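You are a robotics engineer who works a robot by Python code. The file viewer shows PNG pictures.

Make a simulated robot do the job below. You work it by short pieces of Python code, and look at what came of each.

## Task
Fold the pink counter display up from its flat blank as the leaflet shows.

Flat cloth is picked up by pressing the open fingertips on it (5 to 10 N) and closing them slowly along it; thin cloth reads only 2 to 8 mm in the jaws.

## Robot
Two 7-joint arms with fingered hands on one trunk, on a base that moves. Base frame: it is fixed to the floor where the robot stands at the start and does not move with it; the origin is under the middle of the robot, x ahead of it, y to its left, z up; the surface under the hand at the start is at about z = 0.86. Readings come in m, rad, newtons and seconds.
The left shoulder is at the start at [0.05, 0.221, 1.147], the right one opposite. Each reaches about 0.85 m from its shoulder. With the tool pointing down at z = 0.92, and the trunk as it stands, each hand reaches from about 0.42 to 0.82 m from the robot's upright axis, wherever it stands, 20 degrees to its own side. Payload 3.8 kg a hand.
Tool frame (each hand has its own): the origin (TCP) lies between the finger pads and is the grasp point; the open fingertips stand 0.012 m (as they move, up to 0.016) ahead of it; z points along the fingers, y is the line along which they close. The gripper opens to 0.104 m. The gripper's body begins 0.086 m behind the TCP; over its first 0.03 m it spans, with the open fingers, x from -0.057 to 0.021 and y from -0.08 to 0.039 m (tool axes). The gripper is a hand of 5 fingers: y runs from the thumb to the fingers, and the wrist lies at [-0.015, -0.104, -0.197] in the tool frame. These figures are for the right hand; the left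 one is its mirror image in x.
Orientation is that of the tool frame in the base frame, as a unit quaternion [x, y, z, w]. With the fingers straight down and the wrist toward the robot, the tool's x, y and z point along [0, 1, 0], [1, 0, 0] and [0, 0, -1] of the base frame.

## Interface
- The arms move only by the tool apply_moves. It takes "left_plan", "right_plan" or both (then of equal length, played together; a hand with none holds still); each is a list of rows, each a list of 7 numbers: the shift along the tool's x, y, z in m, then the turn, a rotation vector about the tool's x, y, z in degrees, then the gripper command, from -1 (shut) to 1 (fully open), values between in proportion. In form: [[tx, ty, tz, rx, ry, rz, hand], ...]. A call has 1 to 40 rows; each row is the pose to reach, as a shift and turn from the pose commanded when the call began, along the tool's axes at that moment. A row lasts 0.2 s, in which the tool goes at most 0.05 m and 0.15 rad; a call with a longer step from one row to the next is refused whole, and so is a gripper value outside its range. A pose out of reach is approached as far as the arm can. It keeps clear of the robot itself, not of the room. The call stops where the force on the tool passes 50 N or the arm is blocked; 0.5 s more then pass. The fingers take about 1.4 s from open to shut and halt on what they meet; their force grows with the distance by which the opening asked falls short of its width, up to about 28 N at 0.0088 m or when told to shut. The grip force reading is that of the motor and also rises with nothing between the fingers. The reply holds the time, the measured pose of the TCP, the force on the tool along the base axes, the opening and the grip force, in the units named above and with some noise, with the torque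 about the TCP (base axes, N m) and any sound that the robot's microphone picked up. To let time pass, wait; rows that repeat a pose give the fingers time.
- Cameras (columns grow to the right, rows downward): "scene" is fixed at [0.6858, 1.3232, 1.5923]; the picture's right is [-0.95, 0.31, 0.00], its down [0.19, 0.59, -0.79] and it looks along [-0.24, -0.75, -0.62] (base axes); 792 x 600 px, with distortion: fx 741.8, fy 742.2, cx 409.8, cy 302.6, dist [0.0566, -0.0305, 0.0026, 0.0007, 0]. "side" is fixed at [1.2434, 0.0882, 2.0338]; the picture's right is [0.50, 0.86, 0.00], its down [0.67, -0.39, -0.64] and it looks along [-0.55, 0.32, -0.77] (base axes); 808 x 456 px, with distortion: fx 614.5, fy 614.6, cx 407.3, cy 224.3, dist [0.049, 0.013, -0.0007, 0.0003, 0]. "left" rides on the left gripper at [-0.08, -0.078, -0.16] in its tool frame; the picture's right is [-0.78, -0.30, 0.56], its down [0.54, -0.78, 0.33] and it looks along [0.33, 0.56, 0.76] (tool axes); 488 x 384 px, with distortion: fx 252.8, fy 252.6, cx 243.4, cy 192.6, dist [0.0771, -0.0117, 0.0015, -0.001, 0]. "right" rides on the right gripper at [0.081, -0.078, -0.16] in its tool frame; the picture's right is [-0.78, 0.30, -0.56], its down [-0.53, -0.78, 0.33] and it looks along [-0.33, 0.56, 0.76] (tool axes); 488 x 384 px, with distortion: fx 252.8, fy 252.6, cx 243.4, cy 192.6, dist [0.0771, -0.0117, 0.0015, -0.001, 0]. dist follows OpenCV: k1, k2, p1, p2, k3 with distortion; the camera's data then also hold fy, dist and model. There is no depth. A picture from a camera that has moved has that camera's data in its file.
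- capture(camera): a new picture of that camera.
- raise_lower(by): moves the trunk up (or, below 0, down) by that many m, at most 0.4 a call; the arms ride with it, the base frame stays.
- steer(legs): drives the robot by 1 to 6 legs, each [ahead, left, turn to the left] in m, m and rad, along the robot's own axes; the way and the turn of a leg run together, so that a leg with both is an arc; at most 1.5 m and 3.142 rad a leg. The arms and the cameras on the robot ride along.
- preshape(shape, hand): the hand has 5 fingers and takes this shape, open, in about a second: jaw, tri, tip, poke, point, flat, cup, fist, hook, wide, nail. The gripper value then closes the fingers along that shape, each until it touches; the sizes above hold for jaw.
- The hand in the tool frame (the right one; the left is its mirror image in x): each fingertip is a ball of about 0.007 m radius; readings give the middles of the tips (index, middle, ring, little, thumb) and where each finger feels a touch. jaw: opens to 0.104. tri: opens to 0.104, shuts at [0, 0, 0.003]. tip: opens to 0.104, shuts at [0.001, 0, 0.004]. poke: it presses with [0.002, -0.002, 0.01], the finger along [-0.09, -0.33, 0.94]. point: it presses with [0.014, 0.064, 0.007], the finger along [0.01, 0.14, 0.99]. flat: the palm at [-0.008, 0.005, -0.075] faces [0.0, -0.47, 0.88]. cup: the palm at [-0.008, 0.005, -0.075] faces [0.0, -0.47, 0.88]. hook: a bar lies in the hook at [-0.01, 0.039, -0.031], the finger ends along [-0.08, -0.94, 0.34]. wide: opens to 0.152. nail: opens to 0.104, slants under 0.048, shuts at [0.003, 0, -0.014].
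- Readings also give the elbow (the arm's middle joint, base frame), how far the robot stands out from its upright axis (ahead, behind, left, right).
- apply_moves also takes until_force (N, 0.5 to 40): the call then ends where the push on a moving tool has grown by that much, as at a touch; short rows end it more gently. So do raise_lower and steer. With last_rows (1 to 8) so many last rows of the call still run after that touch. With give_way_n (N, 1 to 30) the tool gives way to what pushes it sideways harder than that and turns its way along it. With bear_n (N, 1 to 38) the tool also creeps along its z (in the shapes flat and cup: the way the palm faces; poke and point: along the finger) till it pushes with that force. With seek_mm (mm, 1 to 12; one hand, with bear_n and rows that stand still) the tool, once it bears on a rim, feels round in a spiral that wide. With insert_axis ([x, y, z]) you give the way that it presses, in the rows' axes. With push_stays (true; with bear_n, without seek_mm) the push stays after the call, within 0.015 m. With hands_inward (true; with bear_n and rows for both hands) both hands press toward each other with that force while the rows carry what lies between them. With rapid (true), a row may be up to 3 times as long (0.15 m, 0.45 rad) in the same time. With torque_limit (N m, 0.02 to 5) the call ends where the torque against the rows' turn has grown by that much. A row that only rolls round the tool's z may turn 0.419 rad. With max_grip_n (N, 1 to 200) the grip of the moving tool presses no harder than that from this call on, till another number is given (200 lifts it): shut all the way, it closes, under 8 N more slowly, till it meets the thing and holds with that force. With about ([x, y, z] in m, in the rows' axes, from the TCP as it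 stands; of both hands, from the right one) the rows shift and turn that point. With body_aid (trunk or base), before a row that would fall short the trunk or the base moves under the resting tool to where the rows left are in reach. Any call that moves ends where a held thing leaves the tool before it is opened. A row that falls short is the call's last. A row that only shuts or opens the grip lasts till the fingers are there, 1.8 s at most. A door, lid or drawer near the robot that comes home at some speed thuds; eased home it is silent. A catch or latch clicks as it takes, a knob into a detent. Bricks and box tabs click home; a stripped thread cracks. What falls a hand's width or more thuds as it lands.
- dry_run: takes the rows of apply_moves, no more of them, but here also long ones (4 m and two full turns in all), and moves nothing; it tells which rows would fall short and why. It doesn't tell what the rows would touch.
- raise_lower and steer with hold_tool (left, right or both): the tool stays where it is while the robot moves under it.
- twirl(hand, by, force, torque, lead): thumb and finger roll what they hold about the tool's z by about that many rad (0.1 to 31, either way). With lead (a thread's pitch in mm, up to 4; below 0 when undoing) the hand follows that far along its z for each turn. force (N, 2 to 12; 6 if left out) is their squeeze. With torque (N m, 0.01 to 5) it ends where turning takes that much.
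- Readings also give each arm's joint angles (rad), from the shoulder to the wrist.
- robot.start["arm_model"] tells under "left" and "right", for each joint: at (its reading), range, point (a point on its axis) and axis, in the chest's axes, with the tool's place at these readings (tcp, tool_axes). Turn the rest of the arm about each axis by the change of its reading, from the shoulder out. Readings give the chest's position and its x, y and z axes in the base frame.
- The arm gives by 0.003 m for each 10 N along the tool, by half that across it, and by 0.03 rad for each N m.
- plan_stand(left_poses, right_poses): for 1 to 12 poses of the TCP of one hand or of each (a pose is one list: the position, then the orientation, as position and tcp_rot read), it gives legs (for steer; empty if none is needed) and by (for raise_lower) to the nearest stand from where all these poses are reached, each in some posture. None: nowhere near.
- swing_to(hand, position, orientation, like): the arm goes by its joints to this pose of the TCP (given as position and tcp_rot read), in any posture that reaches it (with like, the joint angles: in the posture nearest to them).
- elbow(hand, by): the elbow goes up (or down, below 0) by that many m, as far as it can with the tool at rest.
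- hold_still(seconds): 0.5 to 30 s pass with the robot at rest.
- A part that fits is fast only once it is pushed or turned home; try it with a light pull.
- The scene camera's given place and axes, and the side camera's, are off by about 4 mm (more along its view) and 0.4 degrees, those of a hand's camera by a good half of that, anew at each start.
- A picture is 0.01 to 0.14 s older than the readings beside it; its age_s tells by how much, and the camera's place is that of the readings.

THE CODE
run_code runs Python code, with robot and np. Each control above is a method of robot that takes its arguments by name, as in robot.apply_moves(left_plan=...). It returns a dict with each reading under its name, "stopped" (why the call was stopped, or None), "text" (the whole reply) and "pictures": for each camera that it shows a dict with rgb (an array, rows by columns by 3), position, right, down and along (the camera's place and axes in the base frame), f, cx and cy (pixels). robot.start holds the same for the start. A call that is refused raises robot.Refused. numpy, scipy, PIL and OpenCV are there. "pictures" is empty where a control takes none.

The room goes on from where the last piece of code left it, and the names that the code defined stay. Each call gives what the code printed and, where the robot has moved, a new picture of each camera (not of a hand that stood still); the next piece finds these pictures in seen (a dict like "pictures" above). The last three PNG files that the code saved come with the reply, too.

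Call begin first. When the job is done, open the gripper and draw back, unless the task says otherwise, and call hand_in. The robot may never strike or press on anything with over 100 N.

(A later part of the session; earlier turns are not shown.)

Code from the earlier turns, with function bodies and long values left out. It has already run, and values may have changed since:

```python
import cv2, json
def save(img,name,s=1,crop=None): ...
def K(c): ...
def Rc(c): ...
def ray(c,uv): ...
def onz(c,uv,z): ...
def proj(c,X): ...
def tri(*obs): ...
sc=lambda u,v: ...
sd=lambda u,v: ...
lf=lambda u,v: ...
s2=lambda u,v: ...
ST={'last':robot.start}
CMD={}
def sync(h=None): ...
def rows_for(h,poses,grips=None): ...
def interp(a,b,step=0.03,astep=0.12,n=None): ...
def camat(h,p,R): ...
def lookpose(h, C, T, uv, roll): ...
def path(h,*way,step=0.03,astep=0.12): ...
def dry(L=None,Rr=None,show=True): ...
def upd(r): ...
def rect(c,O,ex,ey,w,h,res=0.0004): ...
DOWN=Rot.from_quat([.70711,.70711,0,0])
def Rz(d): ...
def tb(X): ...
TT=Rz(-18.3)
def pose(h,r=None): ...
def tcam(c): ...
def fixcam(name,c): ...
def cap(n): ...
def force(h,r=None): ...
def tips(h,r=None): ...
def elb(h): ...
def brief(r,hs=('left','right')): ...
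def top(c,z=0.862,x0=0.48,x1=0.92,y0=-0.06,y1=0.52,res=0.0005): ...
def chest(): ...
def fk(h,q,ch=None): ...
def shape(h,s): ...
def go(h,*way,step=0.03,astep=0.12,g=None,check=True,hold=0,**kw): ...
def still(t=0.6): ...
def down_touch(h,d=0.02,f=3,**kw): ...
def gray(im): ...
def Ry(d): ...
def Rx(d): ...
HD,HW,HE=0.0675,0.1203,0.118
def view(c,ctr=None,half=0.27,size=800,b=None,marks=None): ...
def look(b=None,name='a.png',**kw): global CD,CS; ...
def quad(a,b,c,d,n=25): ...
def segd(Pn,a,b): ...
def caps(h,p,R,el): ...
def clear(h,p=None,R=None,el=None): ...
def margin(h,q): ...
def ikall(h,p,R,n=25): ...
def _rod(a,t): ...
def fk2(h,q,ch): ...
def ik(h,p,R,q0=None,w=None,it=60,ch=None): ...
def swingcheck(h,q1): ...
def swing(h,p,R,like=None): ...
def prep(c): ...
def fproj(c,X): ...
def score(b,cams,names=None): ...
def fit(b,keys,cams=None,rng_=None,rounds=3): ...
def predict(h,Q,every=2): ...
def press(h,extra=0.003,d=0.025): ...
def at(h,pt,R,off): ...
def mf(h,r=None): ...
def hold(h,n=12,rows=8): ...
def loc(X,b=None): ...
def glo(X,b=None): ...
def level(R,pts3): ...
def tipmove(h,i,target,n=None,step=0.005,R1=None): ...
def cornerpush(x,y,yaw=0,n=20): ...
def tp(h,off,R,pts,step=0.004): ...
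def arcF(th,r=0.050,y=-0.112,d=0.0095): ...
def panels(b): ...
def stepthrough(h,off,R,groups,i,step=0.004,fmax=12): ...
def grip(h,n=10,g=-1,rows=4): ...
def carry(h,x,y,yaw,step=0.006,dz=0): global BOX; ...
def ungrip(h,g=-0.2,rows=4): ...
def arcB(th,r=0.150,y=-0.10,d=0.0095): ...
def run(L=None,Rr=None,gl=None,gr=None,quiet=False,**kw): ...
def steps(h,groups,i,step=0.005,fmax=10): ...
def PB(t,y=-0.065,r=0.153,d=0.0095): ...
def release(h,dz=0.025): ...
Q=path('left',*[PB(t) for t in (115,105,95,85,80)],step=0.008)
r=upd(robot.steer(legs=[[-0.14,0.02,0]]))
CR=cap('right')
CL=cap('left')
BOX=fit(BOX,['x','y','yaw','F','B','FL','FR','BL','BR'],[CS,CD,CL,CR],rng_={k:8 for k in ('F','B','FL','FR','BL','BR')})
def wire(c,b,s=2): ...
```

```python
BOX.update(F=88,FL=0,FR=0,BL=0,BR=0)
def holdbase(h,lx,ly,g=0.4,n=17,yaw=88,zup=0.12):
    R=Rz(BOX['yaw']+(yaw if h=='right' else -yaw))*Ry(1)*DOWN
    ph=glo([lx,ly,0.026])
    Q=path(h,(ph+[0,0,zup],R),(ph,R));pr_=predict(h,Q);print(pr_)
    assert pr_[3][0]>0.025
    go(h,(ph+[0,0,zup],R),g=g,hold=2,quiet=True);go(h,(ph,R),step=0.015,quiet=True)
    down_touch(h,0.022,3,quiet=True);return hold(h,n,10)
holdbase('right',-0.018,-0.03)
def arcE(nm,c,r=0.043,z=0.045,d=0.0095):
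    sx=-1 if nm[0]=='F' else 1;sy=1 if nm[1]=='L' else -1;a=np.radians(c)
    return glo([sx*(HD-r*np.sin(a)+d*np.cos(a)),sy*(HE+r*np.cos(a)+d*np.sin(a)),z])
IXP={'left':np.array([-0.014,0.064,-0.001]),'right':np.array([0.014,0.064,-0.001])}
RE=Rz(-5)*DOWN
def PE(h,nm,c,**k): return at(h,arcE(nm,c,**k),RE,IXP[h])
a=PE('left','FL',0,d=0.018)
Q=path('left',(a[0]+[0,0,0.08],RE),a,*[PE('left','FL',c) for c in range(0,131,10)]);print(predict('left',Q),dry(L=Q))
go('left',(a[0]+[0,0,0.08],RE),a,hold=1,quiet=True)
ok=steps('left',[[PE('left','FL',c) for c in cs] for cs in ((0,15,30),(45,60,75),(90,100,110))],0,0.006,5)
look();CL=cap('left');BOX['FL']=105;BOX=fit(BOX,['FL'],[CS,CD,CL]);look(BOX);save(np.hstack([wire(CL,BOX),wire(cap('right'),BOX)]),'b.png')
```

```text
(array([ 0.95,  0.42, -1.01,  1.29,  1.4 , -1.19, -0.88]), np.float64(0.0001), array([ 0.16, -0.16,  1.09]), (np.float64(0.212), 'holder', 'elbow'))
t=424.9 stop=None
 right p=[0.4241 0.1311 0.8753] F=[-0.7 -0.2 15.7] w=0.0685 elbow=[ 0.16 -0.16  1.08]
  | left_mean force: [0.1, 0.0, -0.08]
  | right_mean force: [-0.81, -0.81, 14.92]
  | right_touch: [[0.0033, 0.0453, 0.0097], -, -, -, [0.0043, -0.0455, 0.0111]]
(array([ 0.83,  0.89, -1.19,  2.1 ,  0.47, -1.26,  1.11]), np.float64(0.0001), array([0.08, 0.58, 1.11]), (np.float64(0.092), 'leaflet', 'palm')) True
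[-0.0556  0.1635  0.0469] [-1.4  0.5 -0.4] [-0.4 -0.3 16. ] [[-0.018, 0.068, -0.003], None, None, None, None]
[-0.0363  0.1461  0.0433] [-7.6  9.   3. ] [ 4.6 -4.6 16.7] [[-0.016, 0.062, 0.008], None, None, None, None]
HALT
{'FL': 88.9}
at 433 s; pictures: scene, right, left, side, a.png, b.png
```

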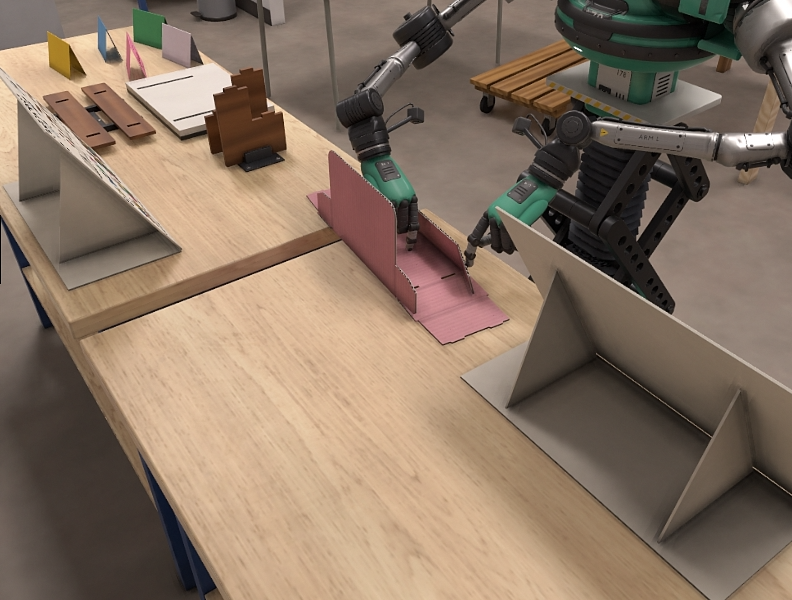

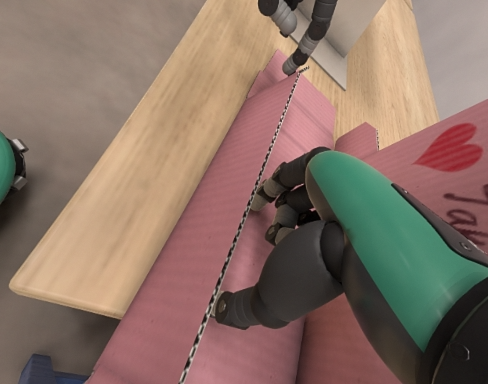

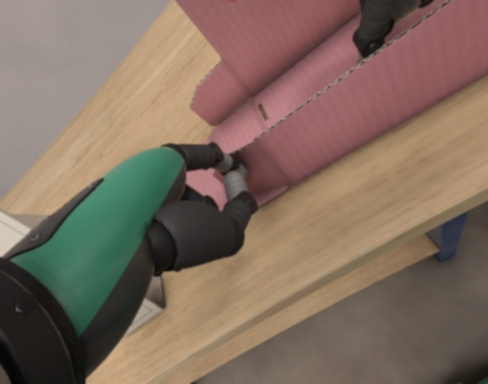

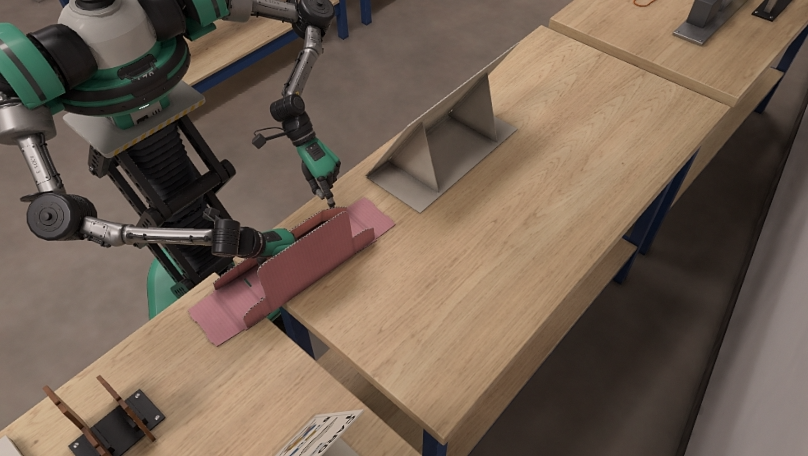

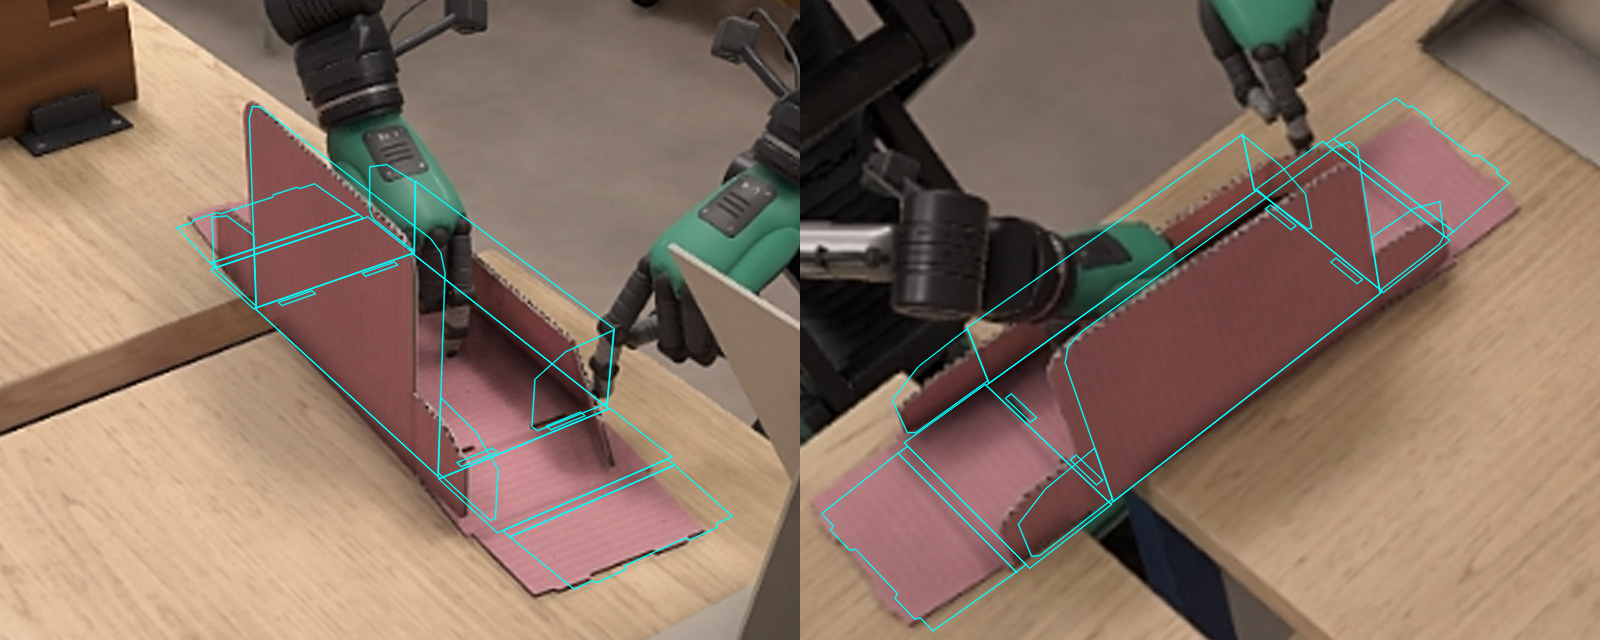

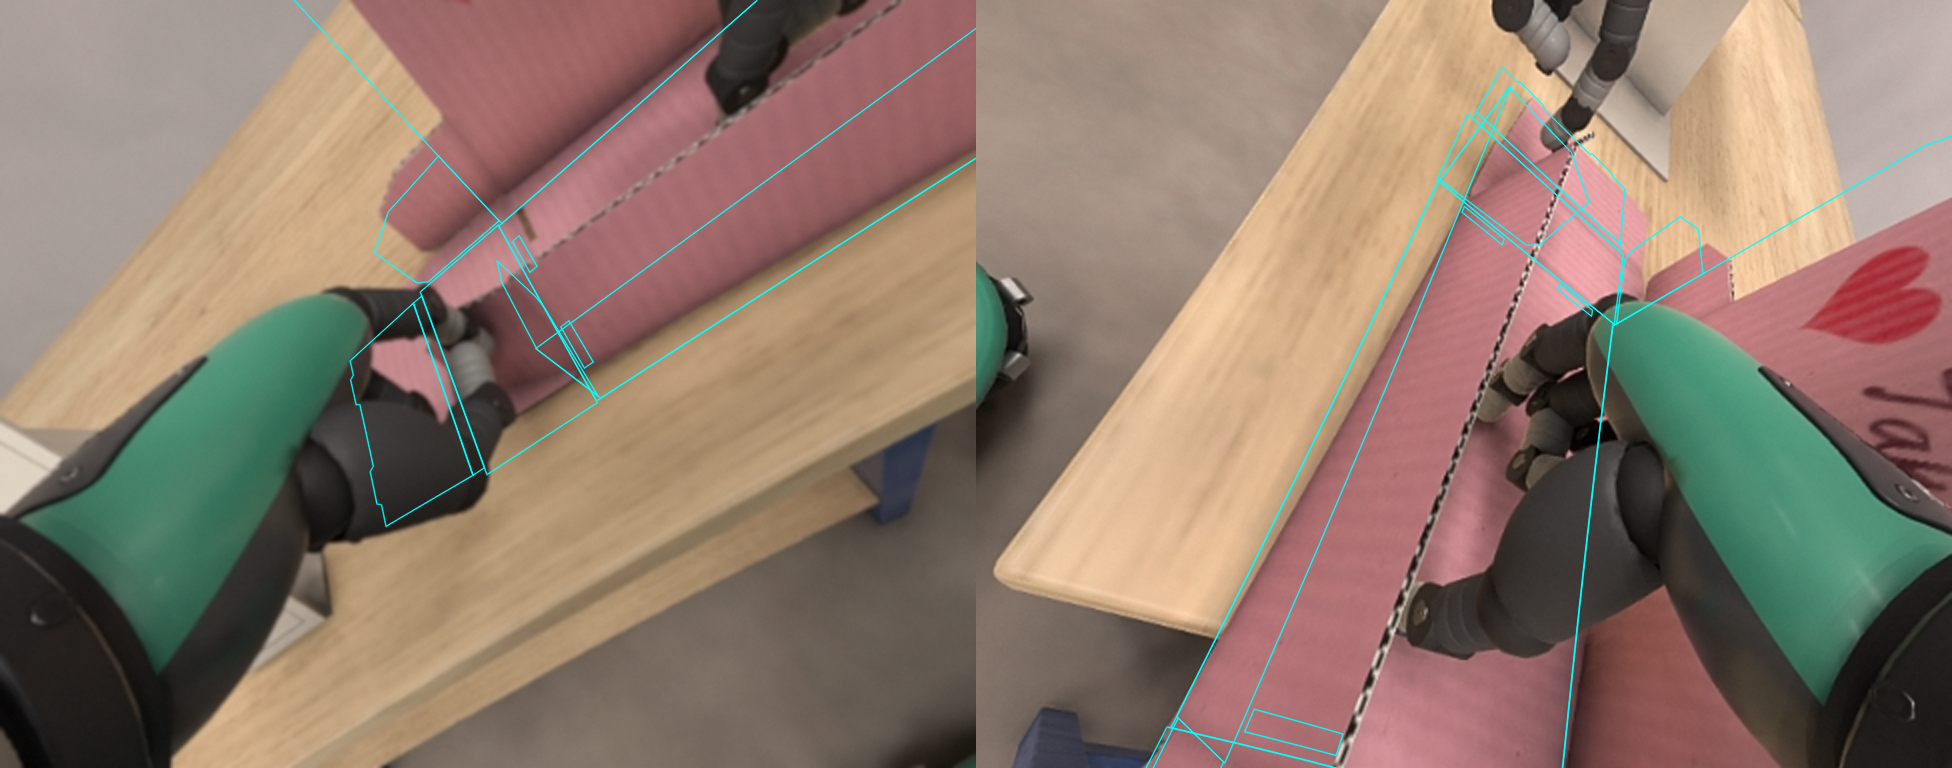

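```python
b0=dict(BOX);b0.update(yaw=-7,x=0.449,y=0.153,F=103,FL=25)
b1=fit(b0,['yaw','x','y','F','FL'],[CS,CD,CL]);save(np.hstack([view(CS,b=b1,ctr=glo([-0.03,0.14,0.03]),half=0.1),wire(CL,b1)[:640]]),'b.png')
run(L=path('left',*[PE('left','FL',c) for c in (55,35,15,0)],PE('left','FL',0,d=0.02),step=0.006),quiet=True)
look();CL=cap('left');CR=cap('right');b1.update(F=90,FL=5);BOX=fit(b1,['yaw','x','y','F','FL'],[CS,CD,CL]);look(BOX);save(np.hstack([wire(CL,BOX),wire(CR,BOX)]),'c.png')
print(mf('right',still()))
```

```text
{'yaw': -6.3, 'x': 0.4471, 'y': 0.1529, 'F': 126.9, 'FL': 0.0}
{'yaw': -10.2, 'x': 0.4543, 'y': 0.1481, 'F': 91.7, 'FL': 9.5}
[ 1.8  1.1 17.4]
at 436 s; pictures: scene, left, side, b.png, a.png, c.png
```

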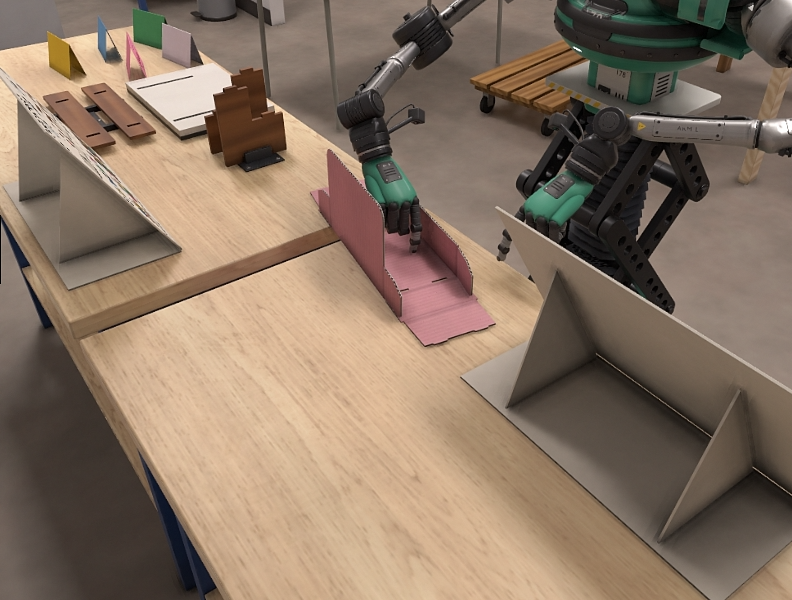

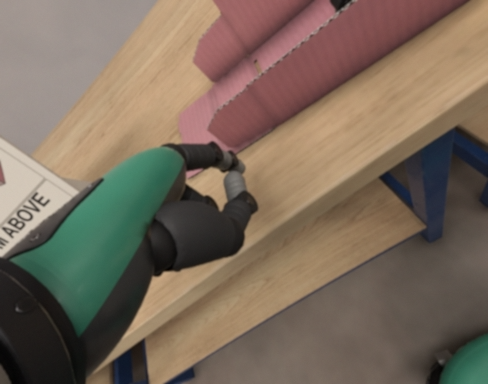

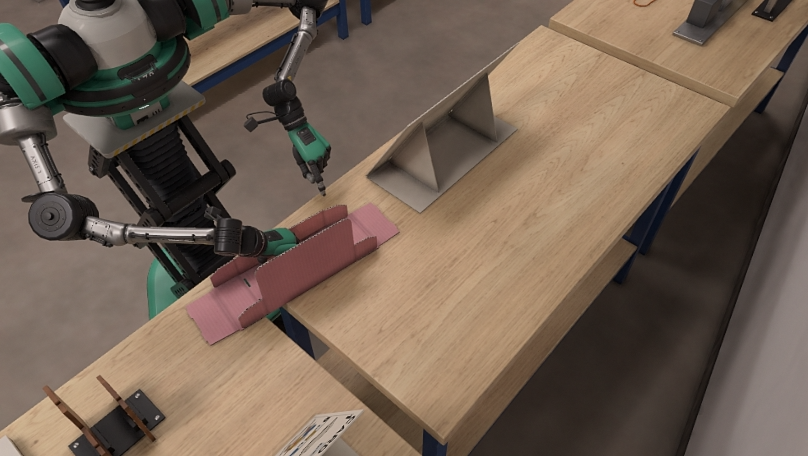

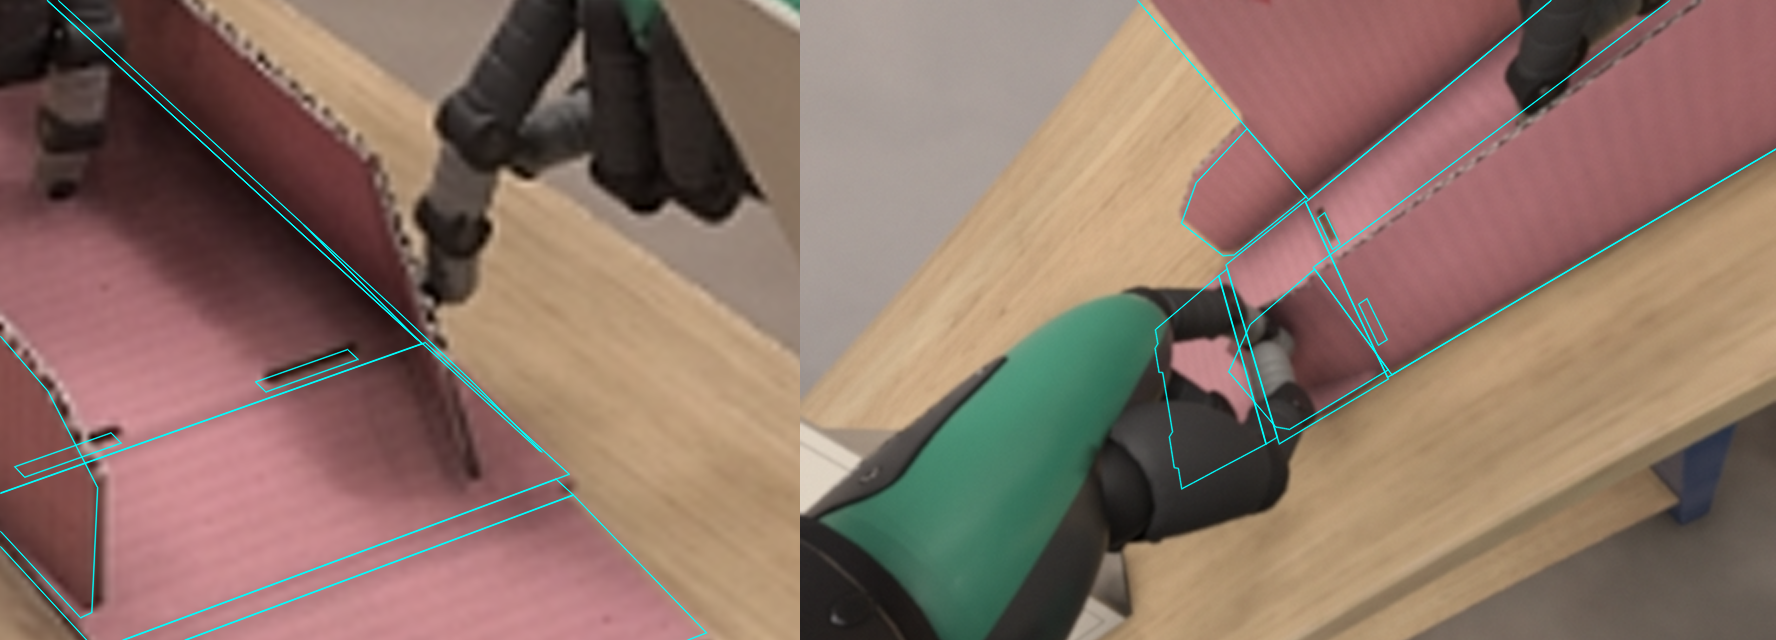

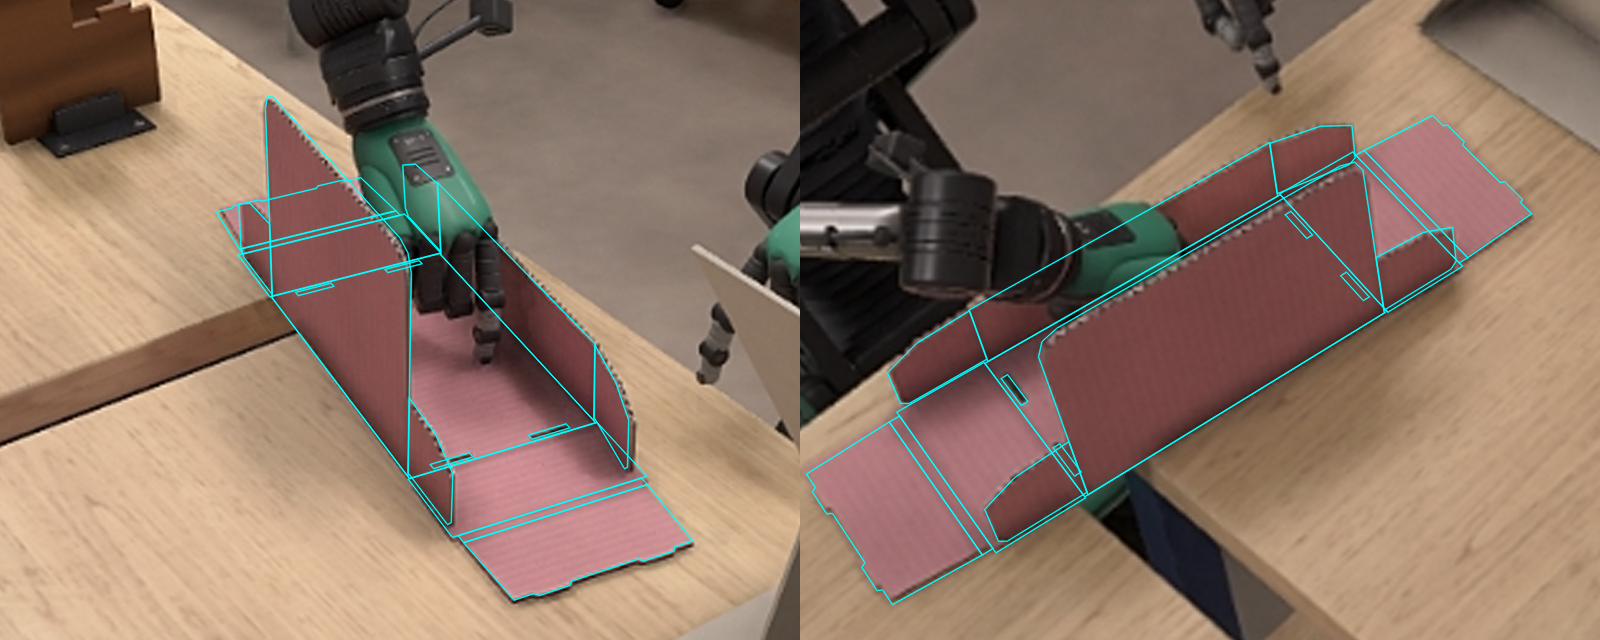

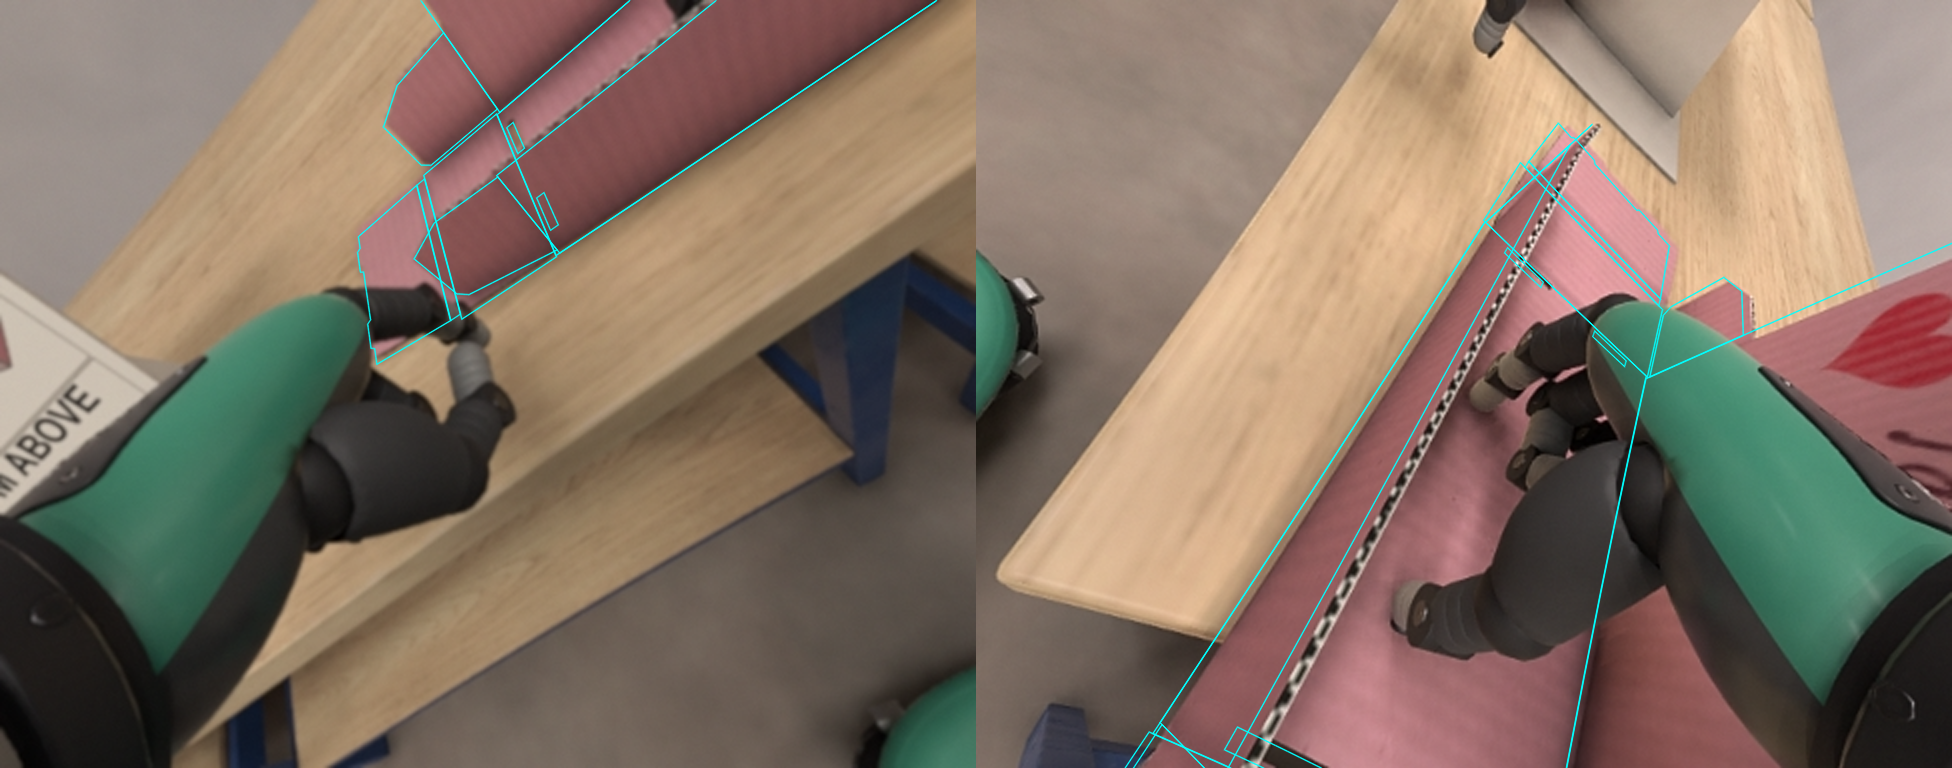

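```python
release('right',0.01)
holdbase('right',-0.018,-0.015,g=0.9,n=18,zup=0.01)
look();CL=cap('left');BOX=fit(BOX,['yaw','x','y','F','FL'],[CS,CD,CL],{'F':8,'FL':10})
def zE(c): return float(np.interp(c,[60,88],[0.014,0.046]))
def rE(c): return float(np.interp(c,[60,88],[0.052,0.046]))
RE=Rz(BOX['yaw']-12)*DOWN
def PE(h,nm,c,d=0.0105,z=None): return at(h,arcE(nm,c,rE(c),zE(c) if z is None else z,d),RE,IXP[h])
go('left',PE('left','FL',0,0.02,0.046),PE('left','FL',0,0.02),step=0.015,hold=1,quiet=True)
ok=steps('left',[[PE('left','FL',c) for c in cs] for cs in ((10,20,30),(40,50),(60,70),(80,90))],0,0.005,4)
look();CL=cap('left');BOX['FL']=80;BOX=fit(BOX,['FL','F','yaw','x','y'],[CS,CD,CL],{'F':12});look(BOX);save(np.hstack([wire(CL,BOX),wire(cap('right'),BOX)]),'b.png')
```

```text
(array([ 0.94,  0.41, -1.01,  1.31,  1.32, -1.13, -0.73]), np.float64(0.0), array([ 0.16, -0.16,  1.09]), (np.float64(0.222), 'holder', 'elbow'))
t=445.6 stop=None
 right p=[0.4319 0.1352 0.8708] F=[-1.  -4.7 17. ] w=0.0946 elbow=[ 0.16 -0.16  1.08]
  | left_mean force: [-0.11, 0.21, -0.04]
  | right_mean force: [0.24, -2.91, 16.06]
  | right_touch: [[-0.0003, 0.058, 0.0072], -, -, -, [0.002, -0.0602, 0.0084]]
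{'yaw': -10.8, 'x': 0.4548, 'y': 0.1482, 'F': 91.6, 'FL': 7.0}
[-0.0532  0.1679  0.0142] [-0.9  0.4 -0.3] [-1.2 -4.5 16.7] [[-0.017, 0.068, 0.003], None, None, None, None]
[-0.0377  0.1594  0.0147] [-0.5  0.9 -0.4] [-0.6 -4.6 18.8] [[-0.019, 0.068, -0.003], None, None, None, None]
[-0.0259  0.144   0.024 ] [ 0.1  0.7 -0.3] [-0.6 -4.3 18.8] [[-0.019, 0.068, -0.002], None, None, None, None]
[-0.0238  0.1281  0.0456] [0.3 0.8 0.2] [-0.9 -4.5 18.8] [[-0.019, 0.069, -0.004], None, None, None, None]
{'FL': 88.3, 'F': 85.9, 'yaw': -10.8, 'x': 0.4543, 'y': 0.1481}
at 456 s; pictures: scene, right, left, side, a.png, b.png
```

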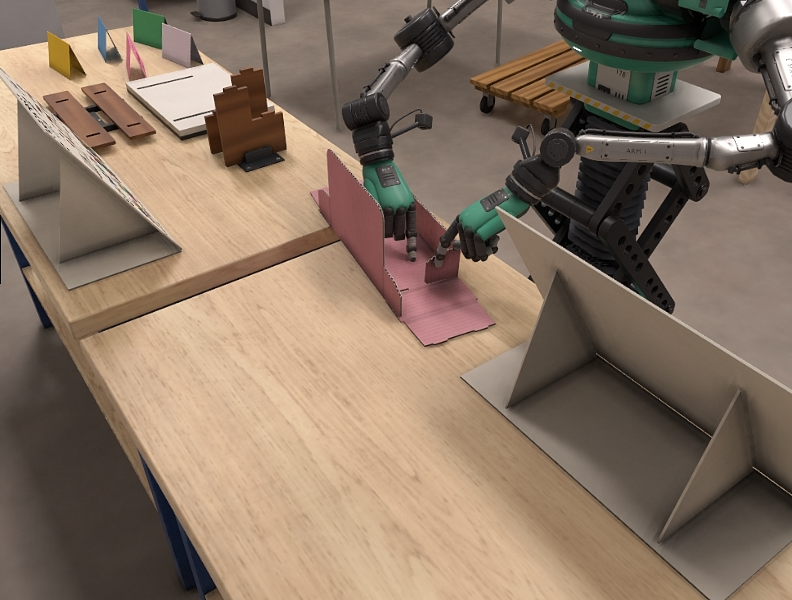

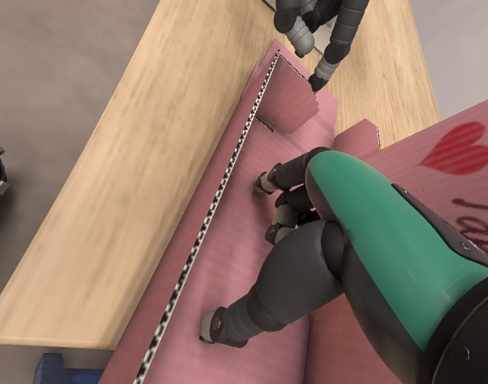

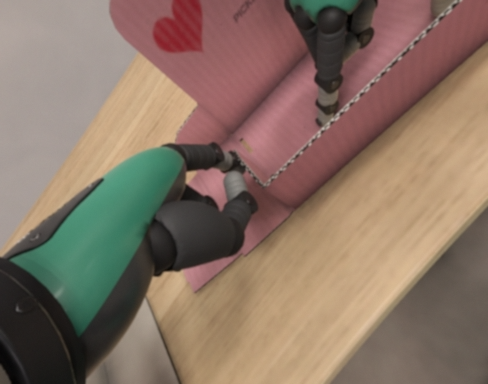

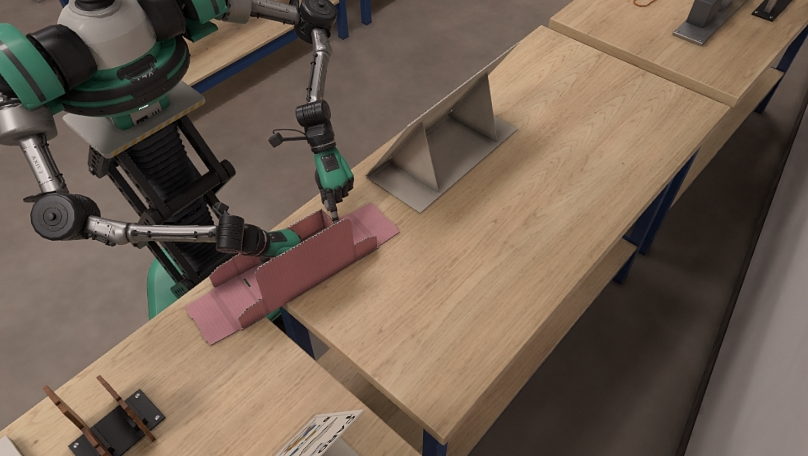

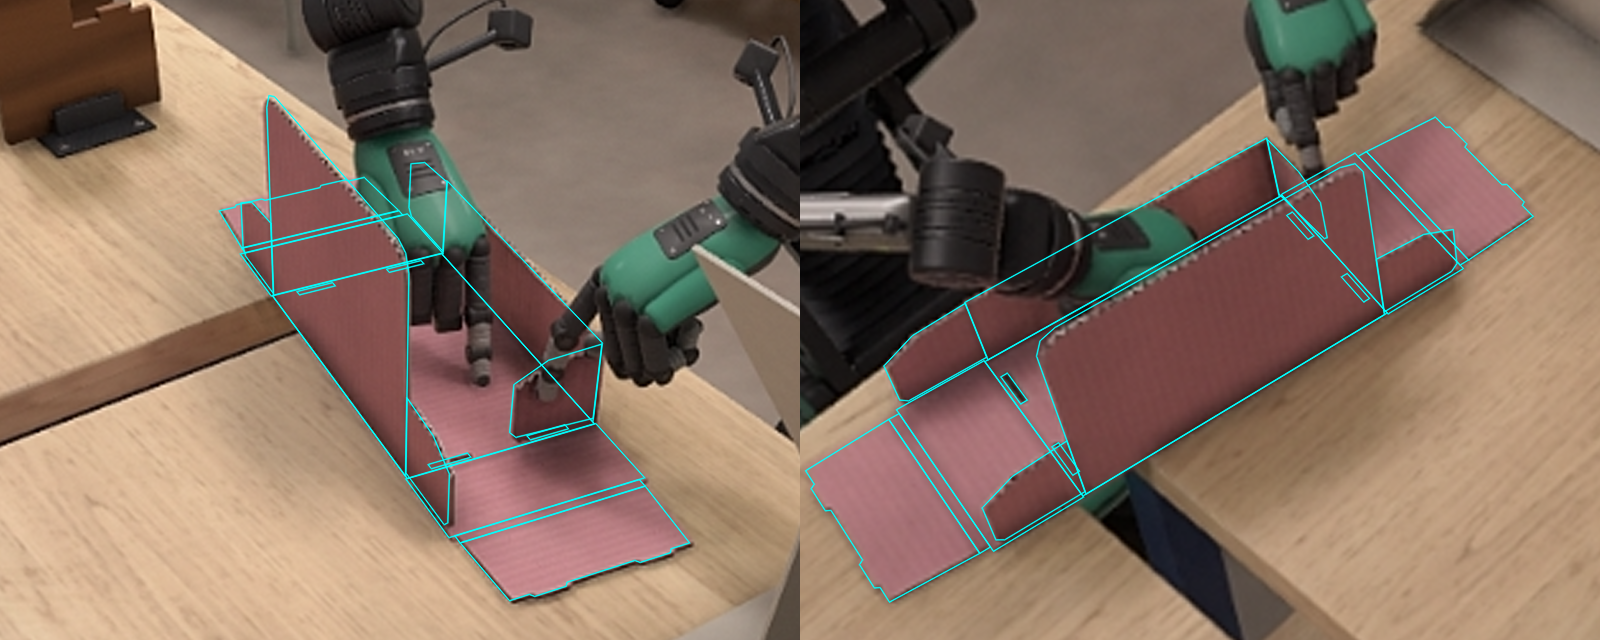

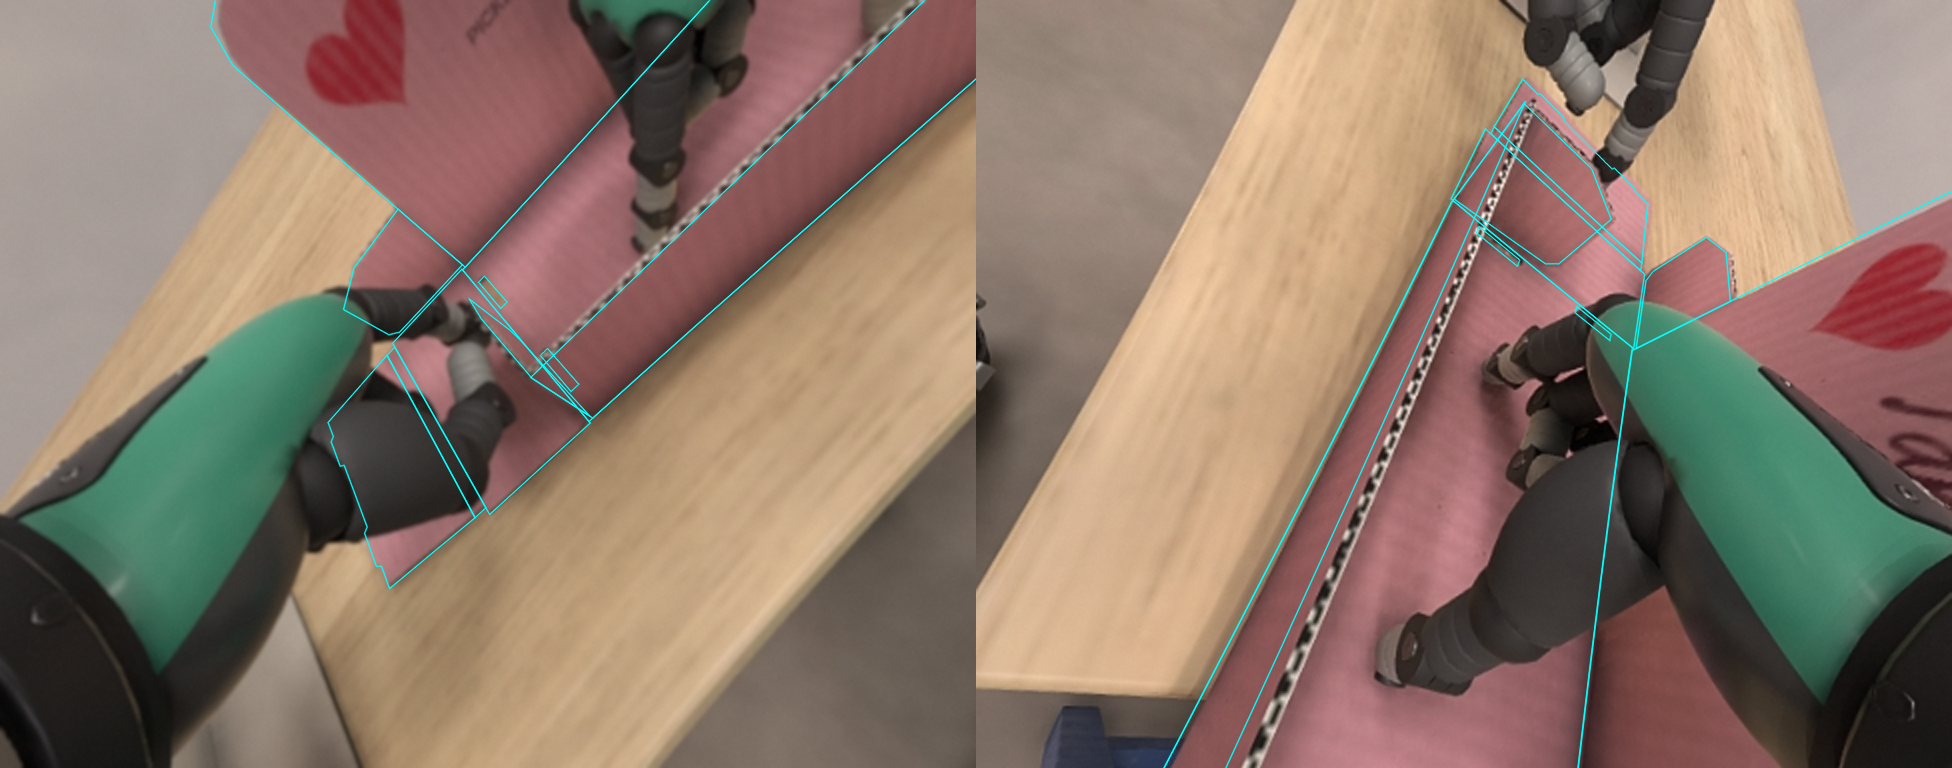

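```python
ok=steps('left',[[PE('left','FL',c,0.0095) for c in cs] for cs in ((100,110),(120,128))],0,0.005,4)
look();CL=cap('left');CR=cap('right');BOX['FL']=125;BOX=fit(BOX,['FL','F'],[CS,CL,CR],{'F':10})
run(L=path('left',*[PE('left','FL',c,0.0095,0.046) for c in (115,100,85,70)],step=0.006),quiet=True);still(0.6)
look();CL=cap('left');CR=cap('right');BOX['FL']=92;BOX=fit(BOX,['FL','F'],[CS,CL,CR],{'F':10});look(BOX);save(np.hstack([wire(CL,BOX),wire(CR,BOX)]),'b.png')
```

```text
[-0.0224  0.1104  0.0436] [-0.   1.1  0.4] [-1.1 -4.4 18.6] [[-0.021, 0.061, -0.007], None, None, None, None]
[-0.0284  0.0968  0.0451] [0.9 0.6 0.2] [-1.1 -4.3 18.7] [[-0.018, 0.06, -0.005], None, None, None, None]
{'FL': 124.7, 'F': 86.4}
{'FL': 85.3, 'F': 86.1}
at 463 s; pictures: scene, left, side, a.png, b.png
```

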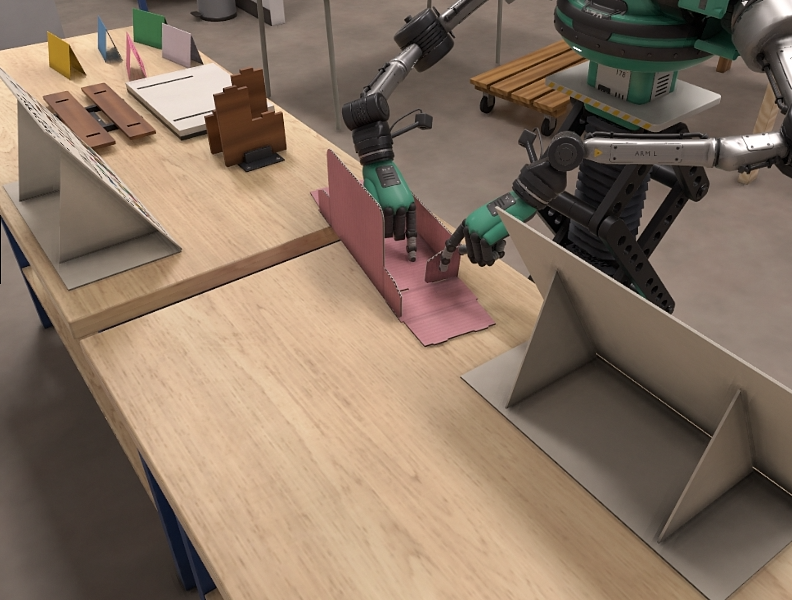

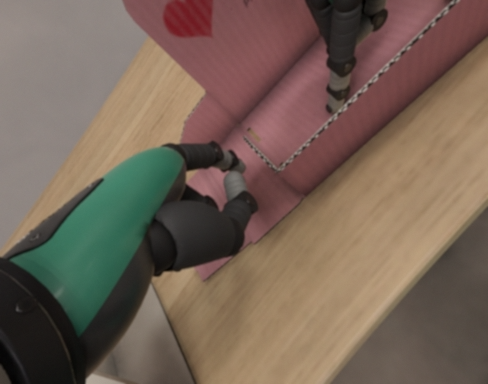

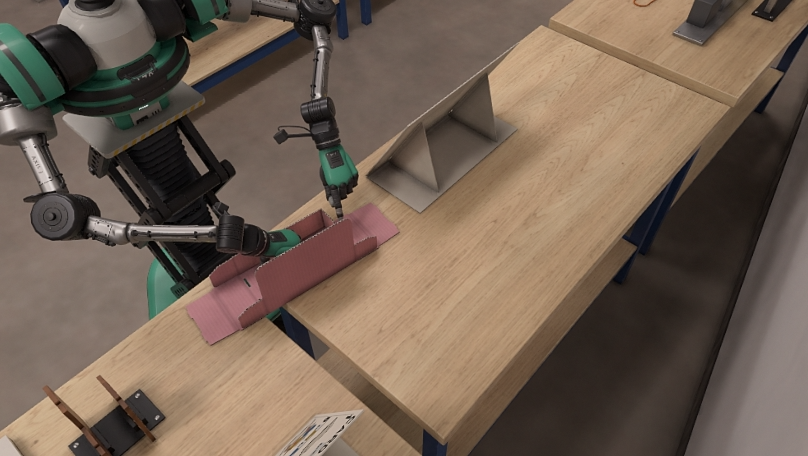

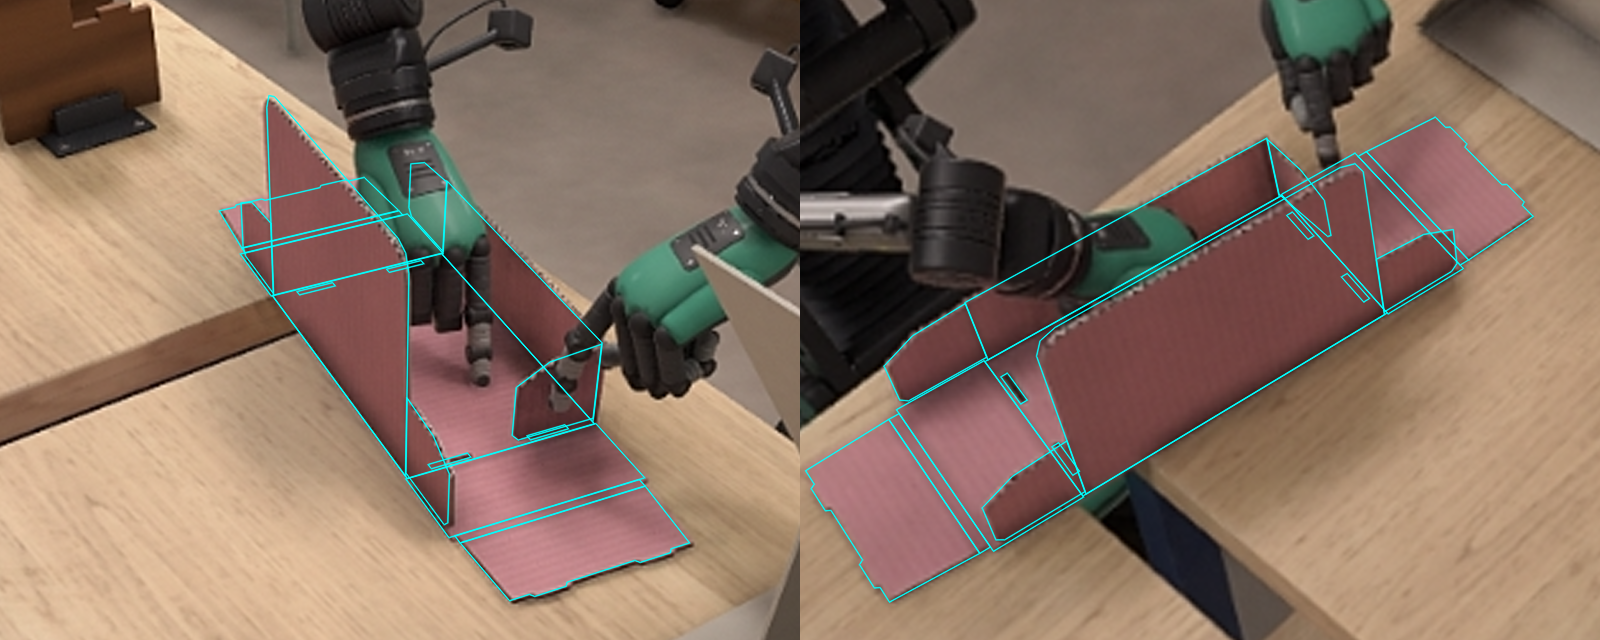

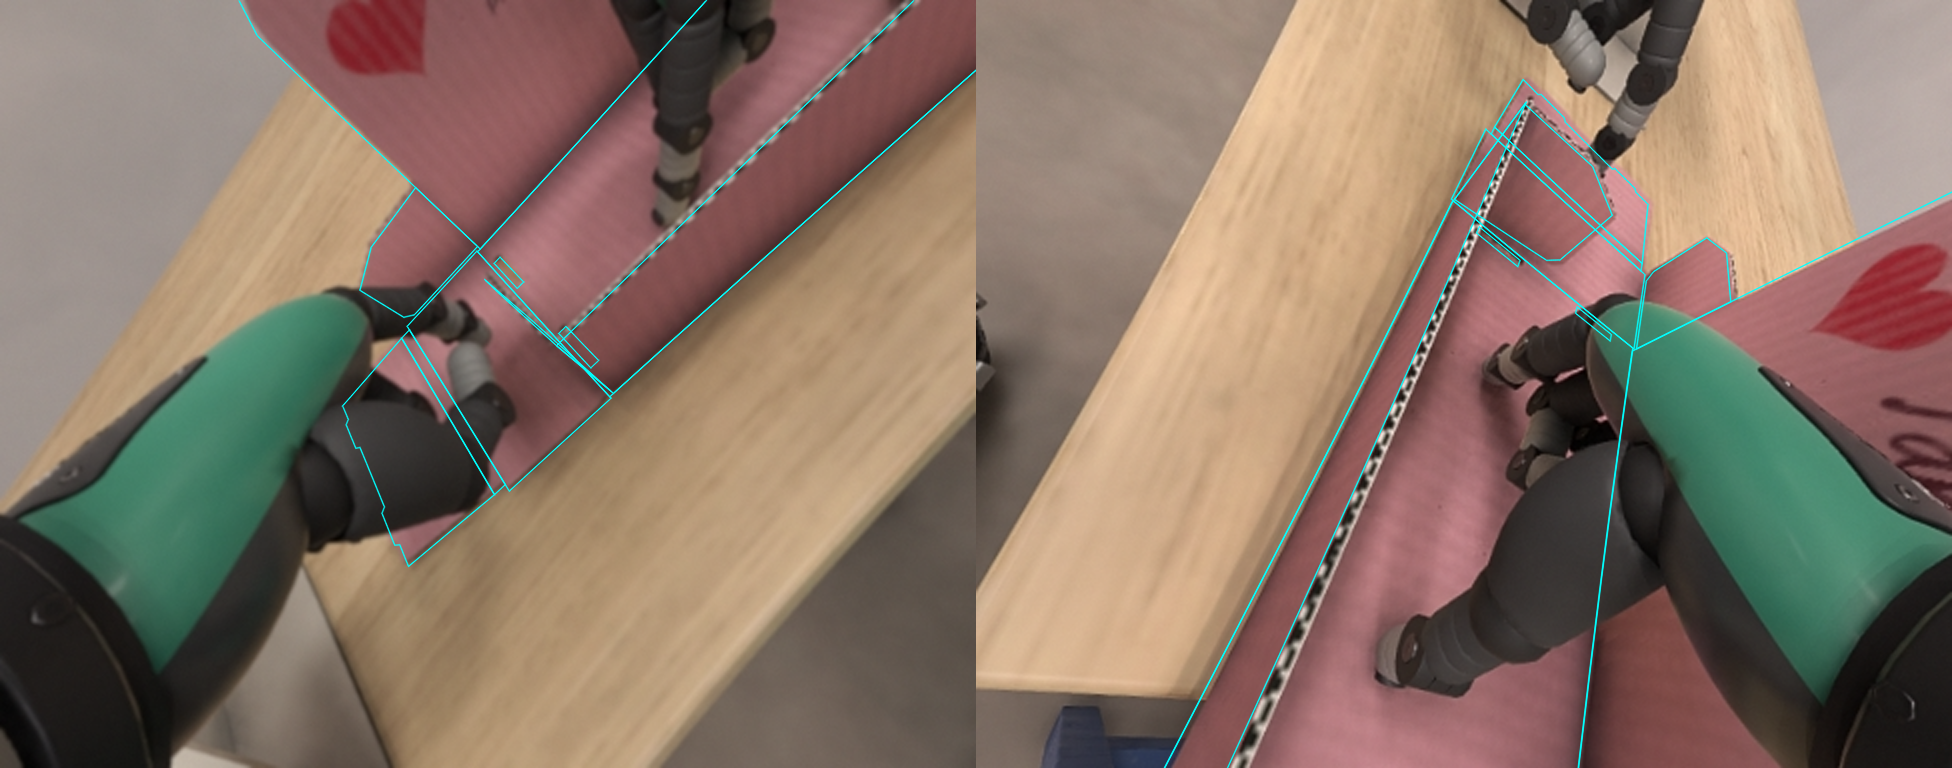

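```python
run(L=path('left',*[PE('left','FL',c,0.0095,0.046) for c in (85,100,115,126,135,135)],step=0.005)+path('left',CMD['left'])*0,quiet=True);still(0.5)
run(L=path('left',*[PE('left','FL',c,0.0095,0.046) for c in (120,100,85,70)],step=0.006),quiet=True)
go('left',(CMD['left'][0]+[0,0.02,0.06],CMD['left'][1]),quiet=True)
shape('left','jaw');r=ungrip('left',0.2,4);IXJ={'left':np.array(r['left_fingertips'][0])};print(r['left_fingertips'])
look();CL=cap('left');CR=cap('right');BOX['FL']=92;BOX=fit(BOX,['FL','F','B','yaw','x','y'],[CS,CD,CL,CR],{'F':6,'B':5,'yaw':1.5})
RJ=Rz(BOX['yaw']+3)*DOWN
def PJ(h,nm,c,d=0.0105,z=0.014,r=0.046): return at(h,arcE(nm,c,r,z,d),RJ,IXJ[h])
a=PJ('left','BL',0,0.022)
Q=path('left',(a[0]+[0,0,0.08],RJ),a,*[PJ('left','BL',c) for c in range(0,81,10)]);pr_=predict('left',Q);print(pr_,dry(L=Q))
assert pr_[3][0]>0.025
go('left',(a[0]+[0,0,0.08],RJ),quiet=True);go('left',a,step=0.012,hold=1,quiet=True)
ok=steps('left',[[PJ('left','BL',c) for c in cs] for cs in ((0,10,20),(30,40),(50,60),(70,80))],0,0.005,4)
look();CL=cap('left');CR=cap('right');BOX['BL']=78;BOX=fit(BOX,['BL'],[CS,CL,CR]);look(BOX);save(np.hstack([wire(CL,BOX),wire(CR,BOX)]),'b.png')
```

```text
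[[-0.0055, 0.0378, 0.0041], [0.0109, 0.038, 0.0041], [0.0269, 0.0394, -0.0004], [0.0438, 0.0416, -0.0121], [-0.0002, -0.0393, 0.0033]]
{'FL': 97.0, 'F': 83.7, 'B': 91.4, 'yaw': -10.7, 'x': 0.4555, 'y': 0.1486}
(array([ 0.93,  0.69, -1.17,  1.61,  0.6 , -1.04,  0.83]), np.float64(0.0001), array([0.12, 0.54, 1.11]), (np.float64(0.074), 'leaflet', 'palm')) True
[0.0604 0.165  0.0142] [ 1.2 -0.5  0. ] [-0.6 -3.8 18.4] [[-0.009, 0.032, 0.005], None, None, None, None]
[0.0443 0.16   0.0129] [1.2 0.1 0.4] [-0.5 -4.1 18.8] [[-0.01, 0.033, 0.004], None, None, None, None]
[0.0315 0.151  0.0146] [ 0.9  0.4 -0.2] [-1.  -3.5 18.7] [[-0.012, 0.033, 0.004], None, None, None, None]
[0.0256 0.1351 0.0148] [1.7 1.5 0.3] [-1.3 -3.4 18.8] [[-0.016, 0.042, -0.038], None, None, None, None]
{'BL': 80.5}
at 485 s; pictures: scene, left, side, a.png, b.png
```

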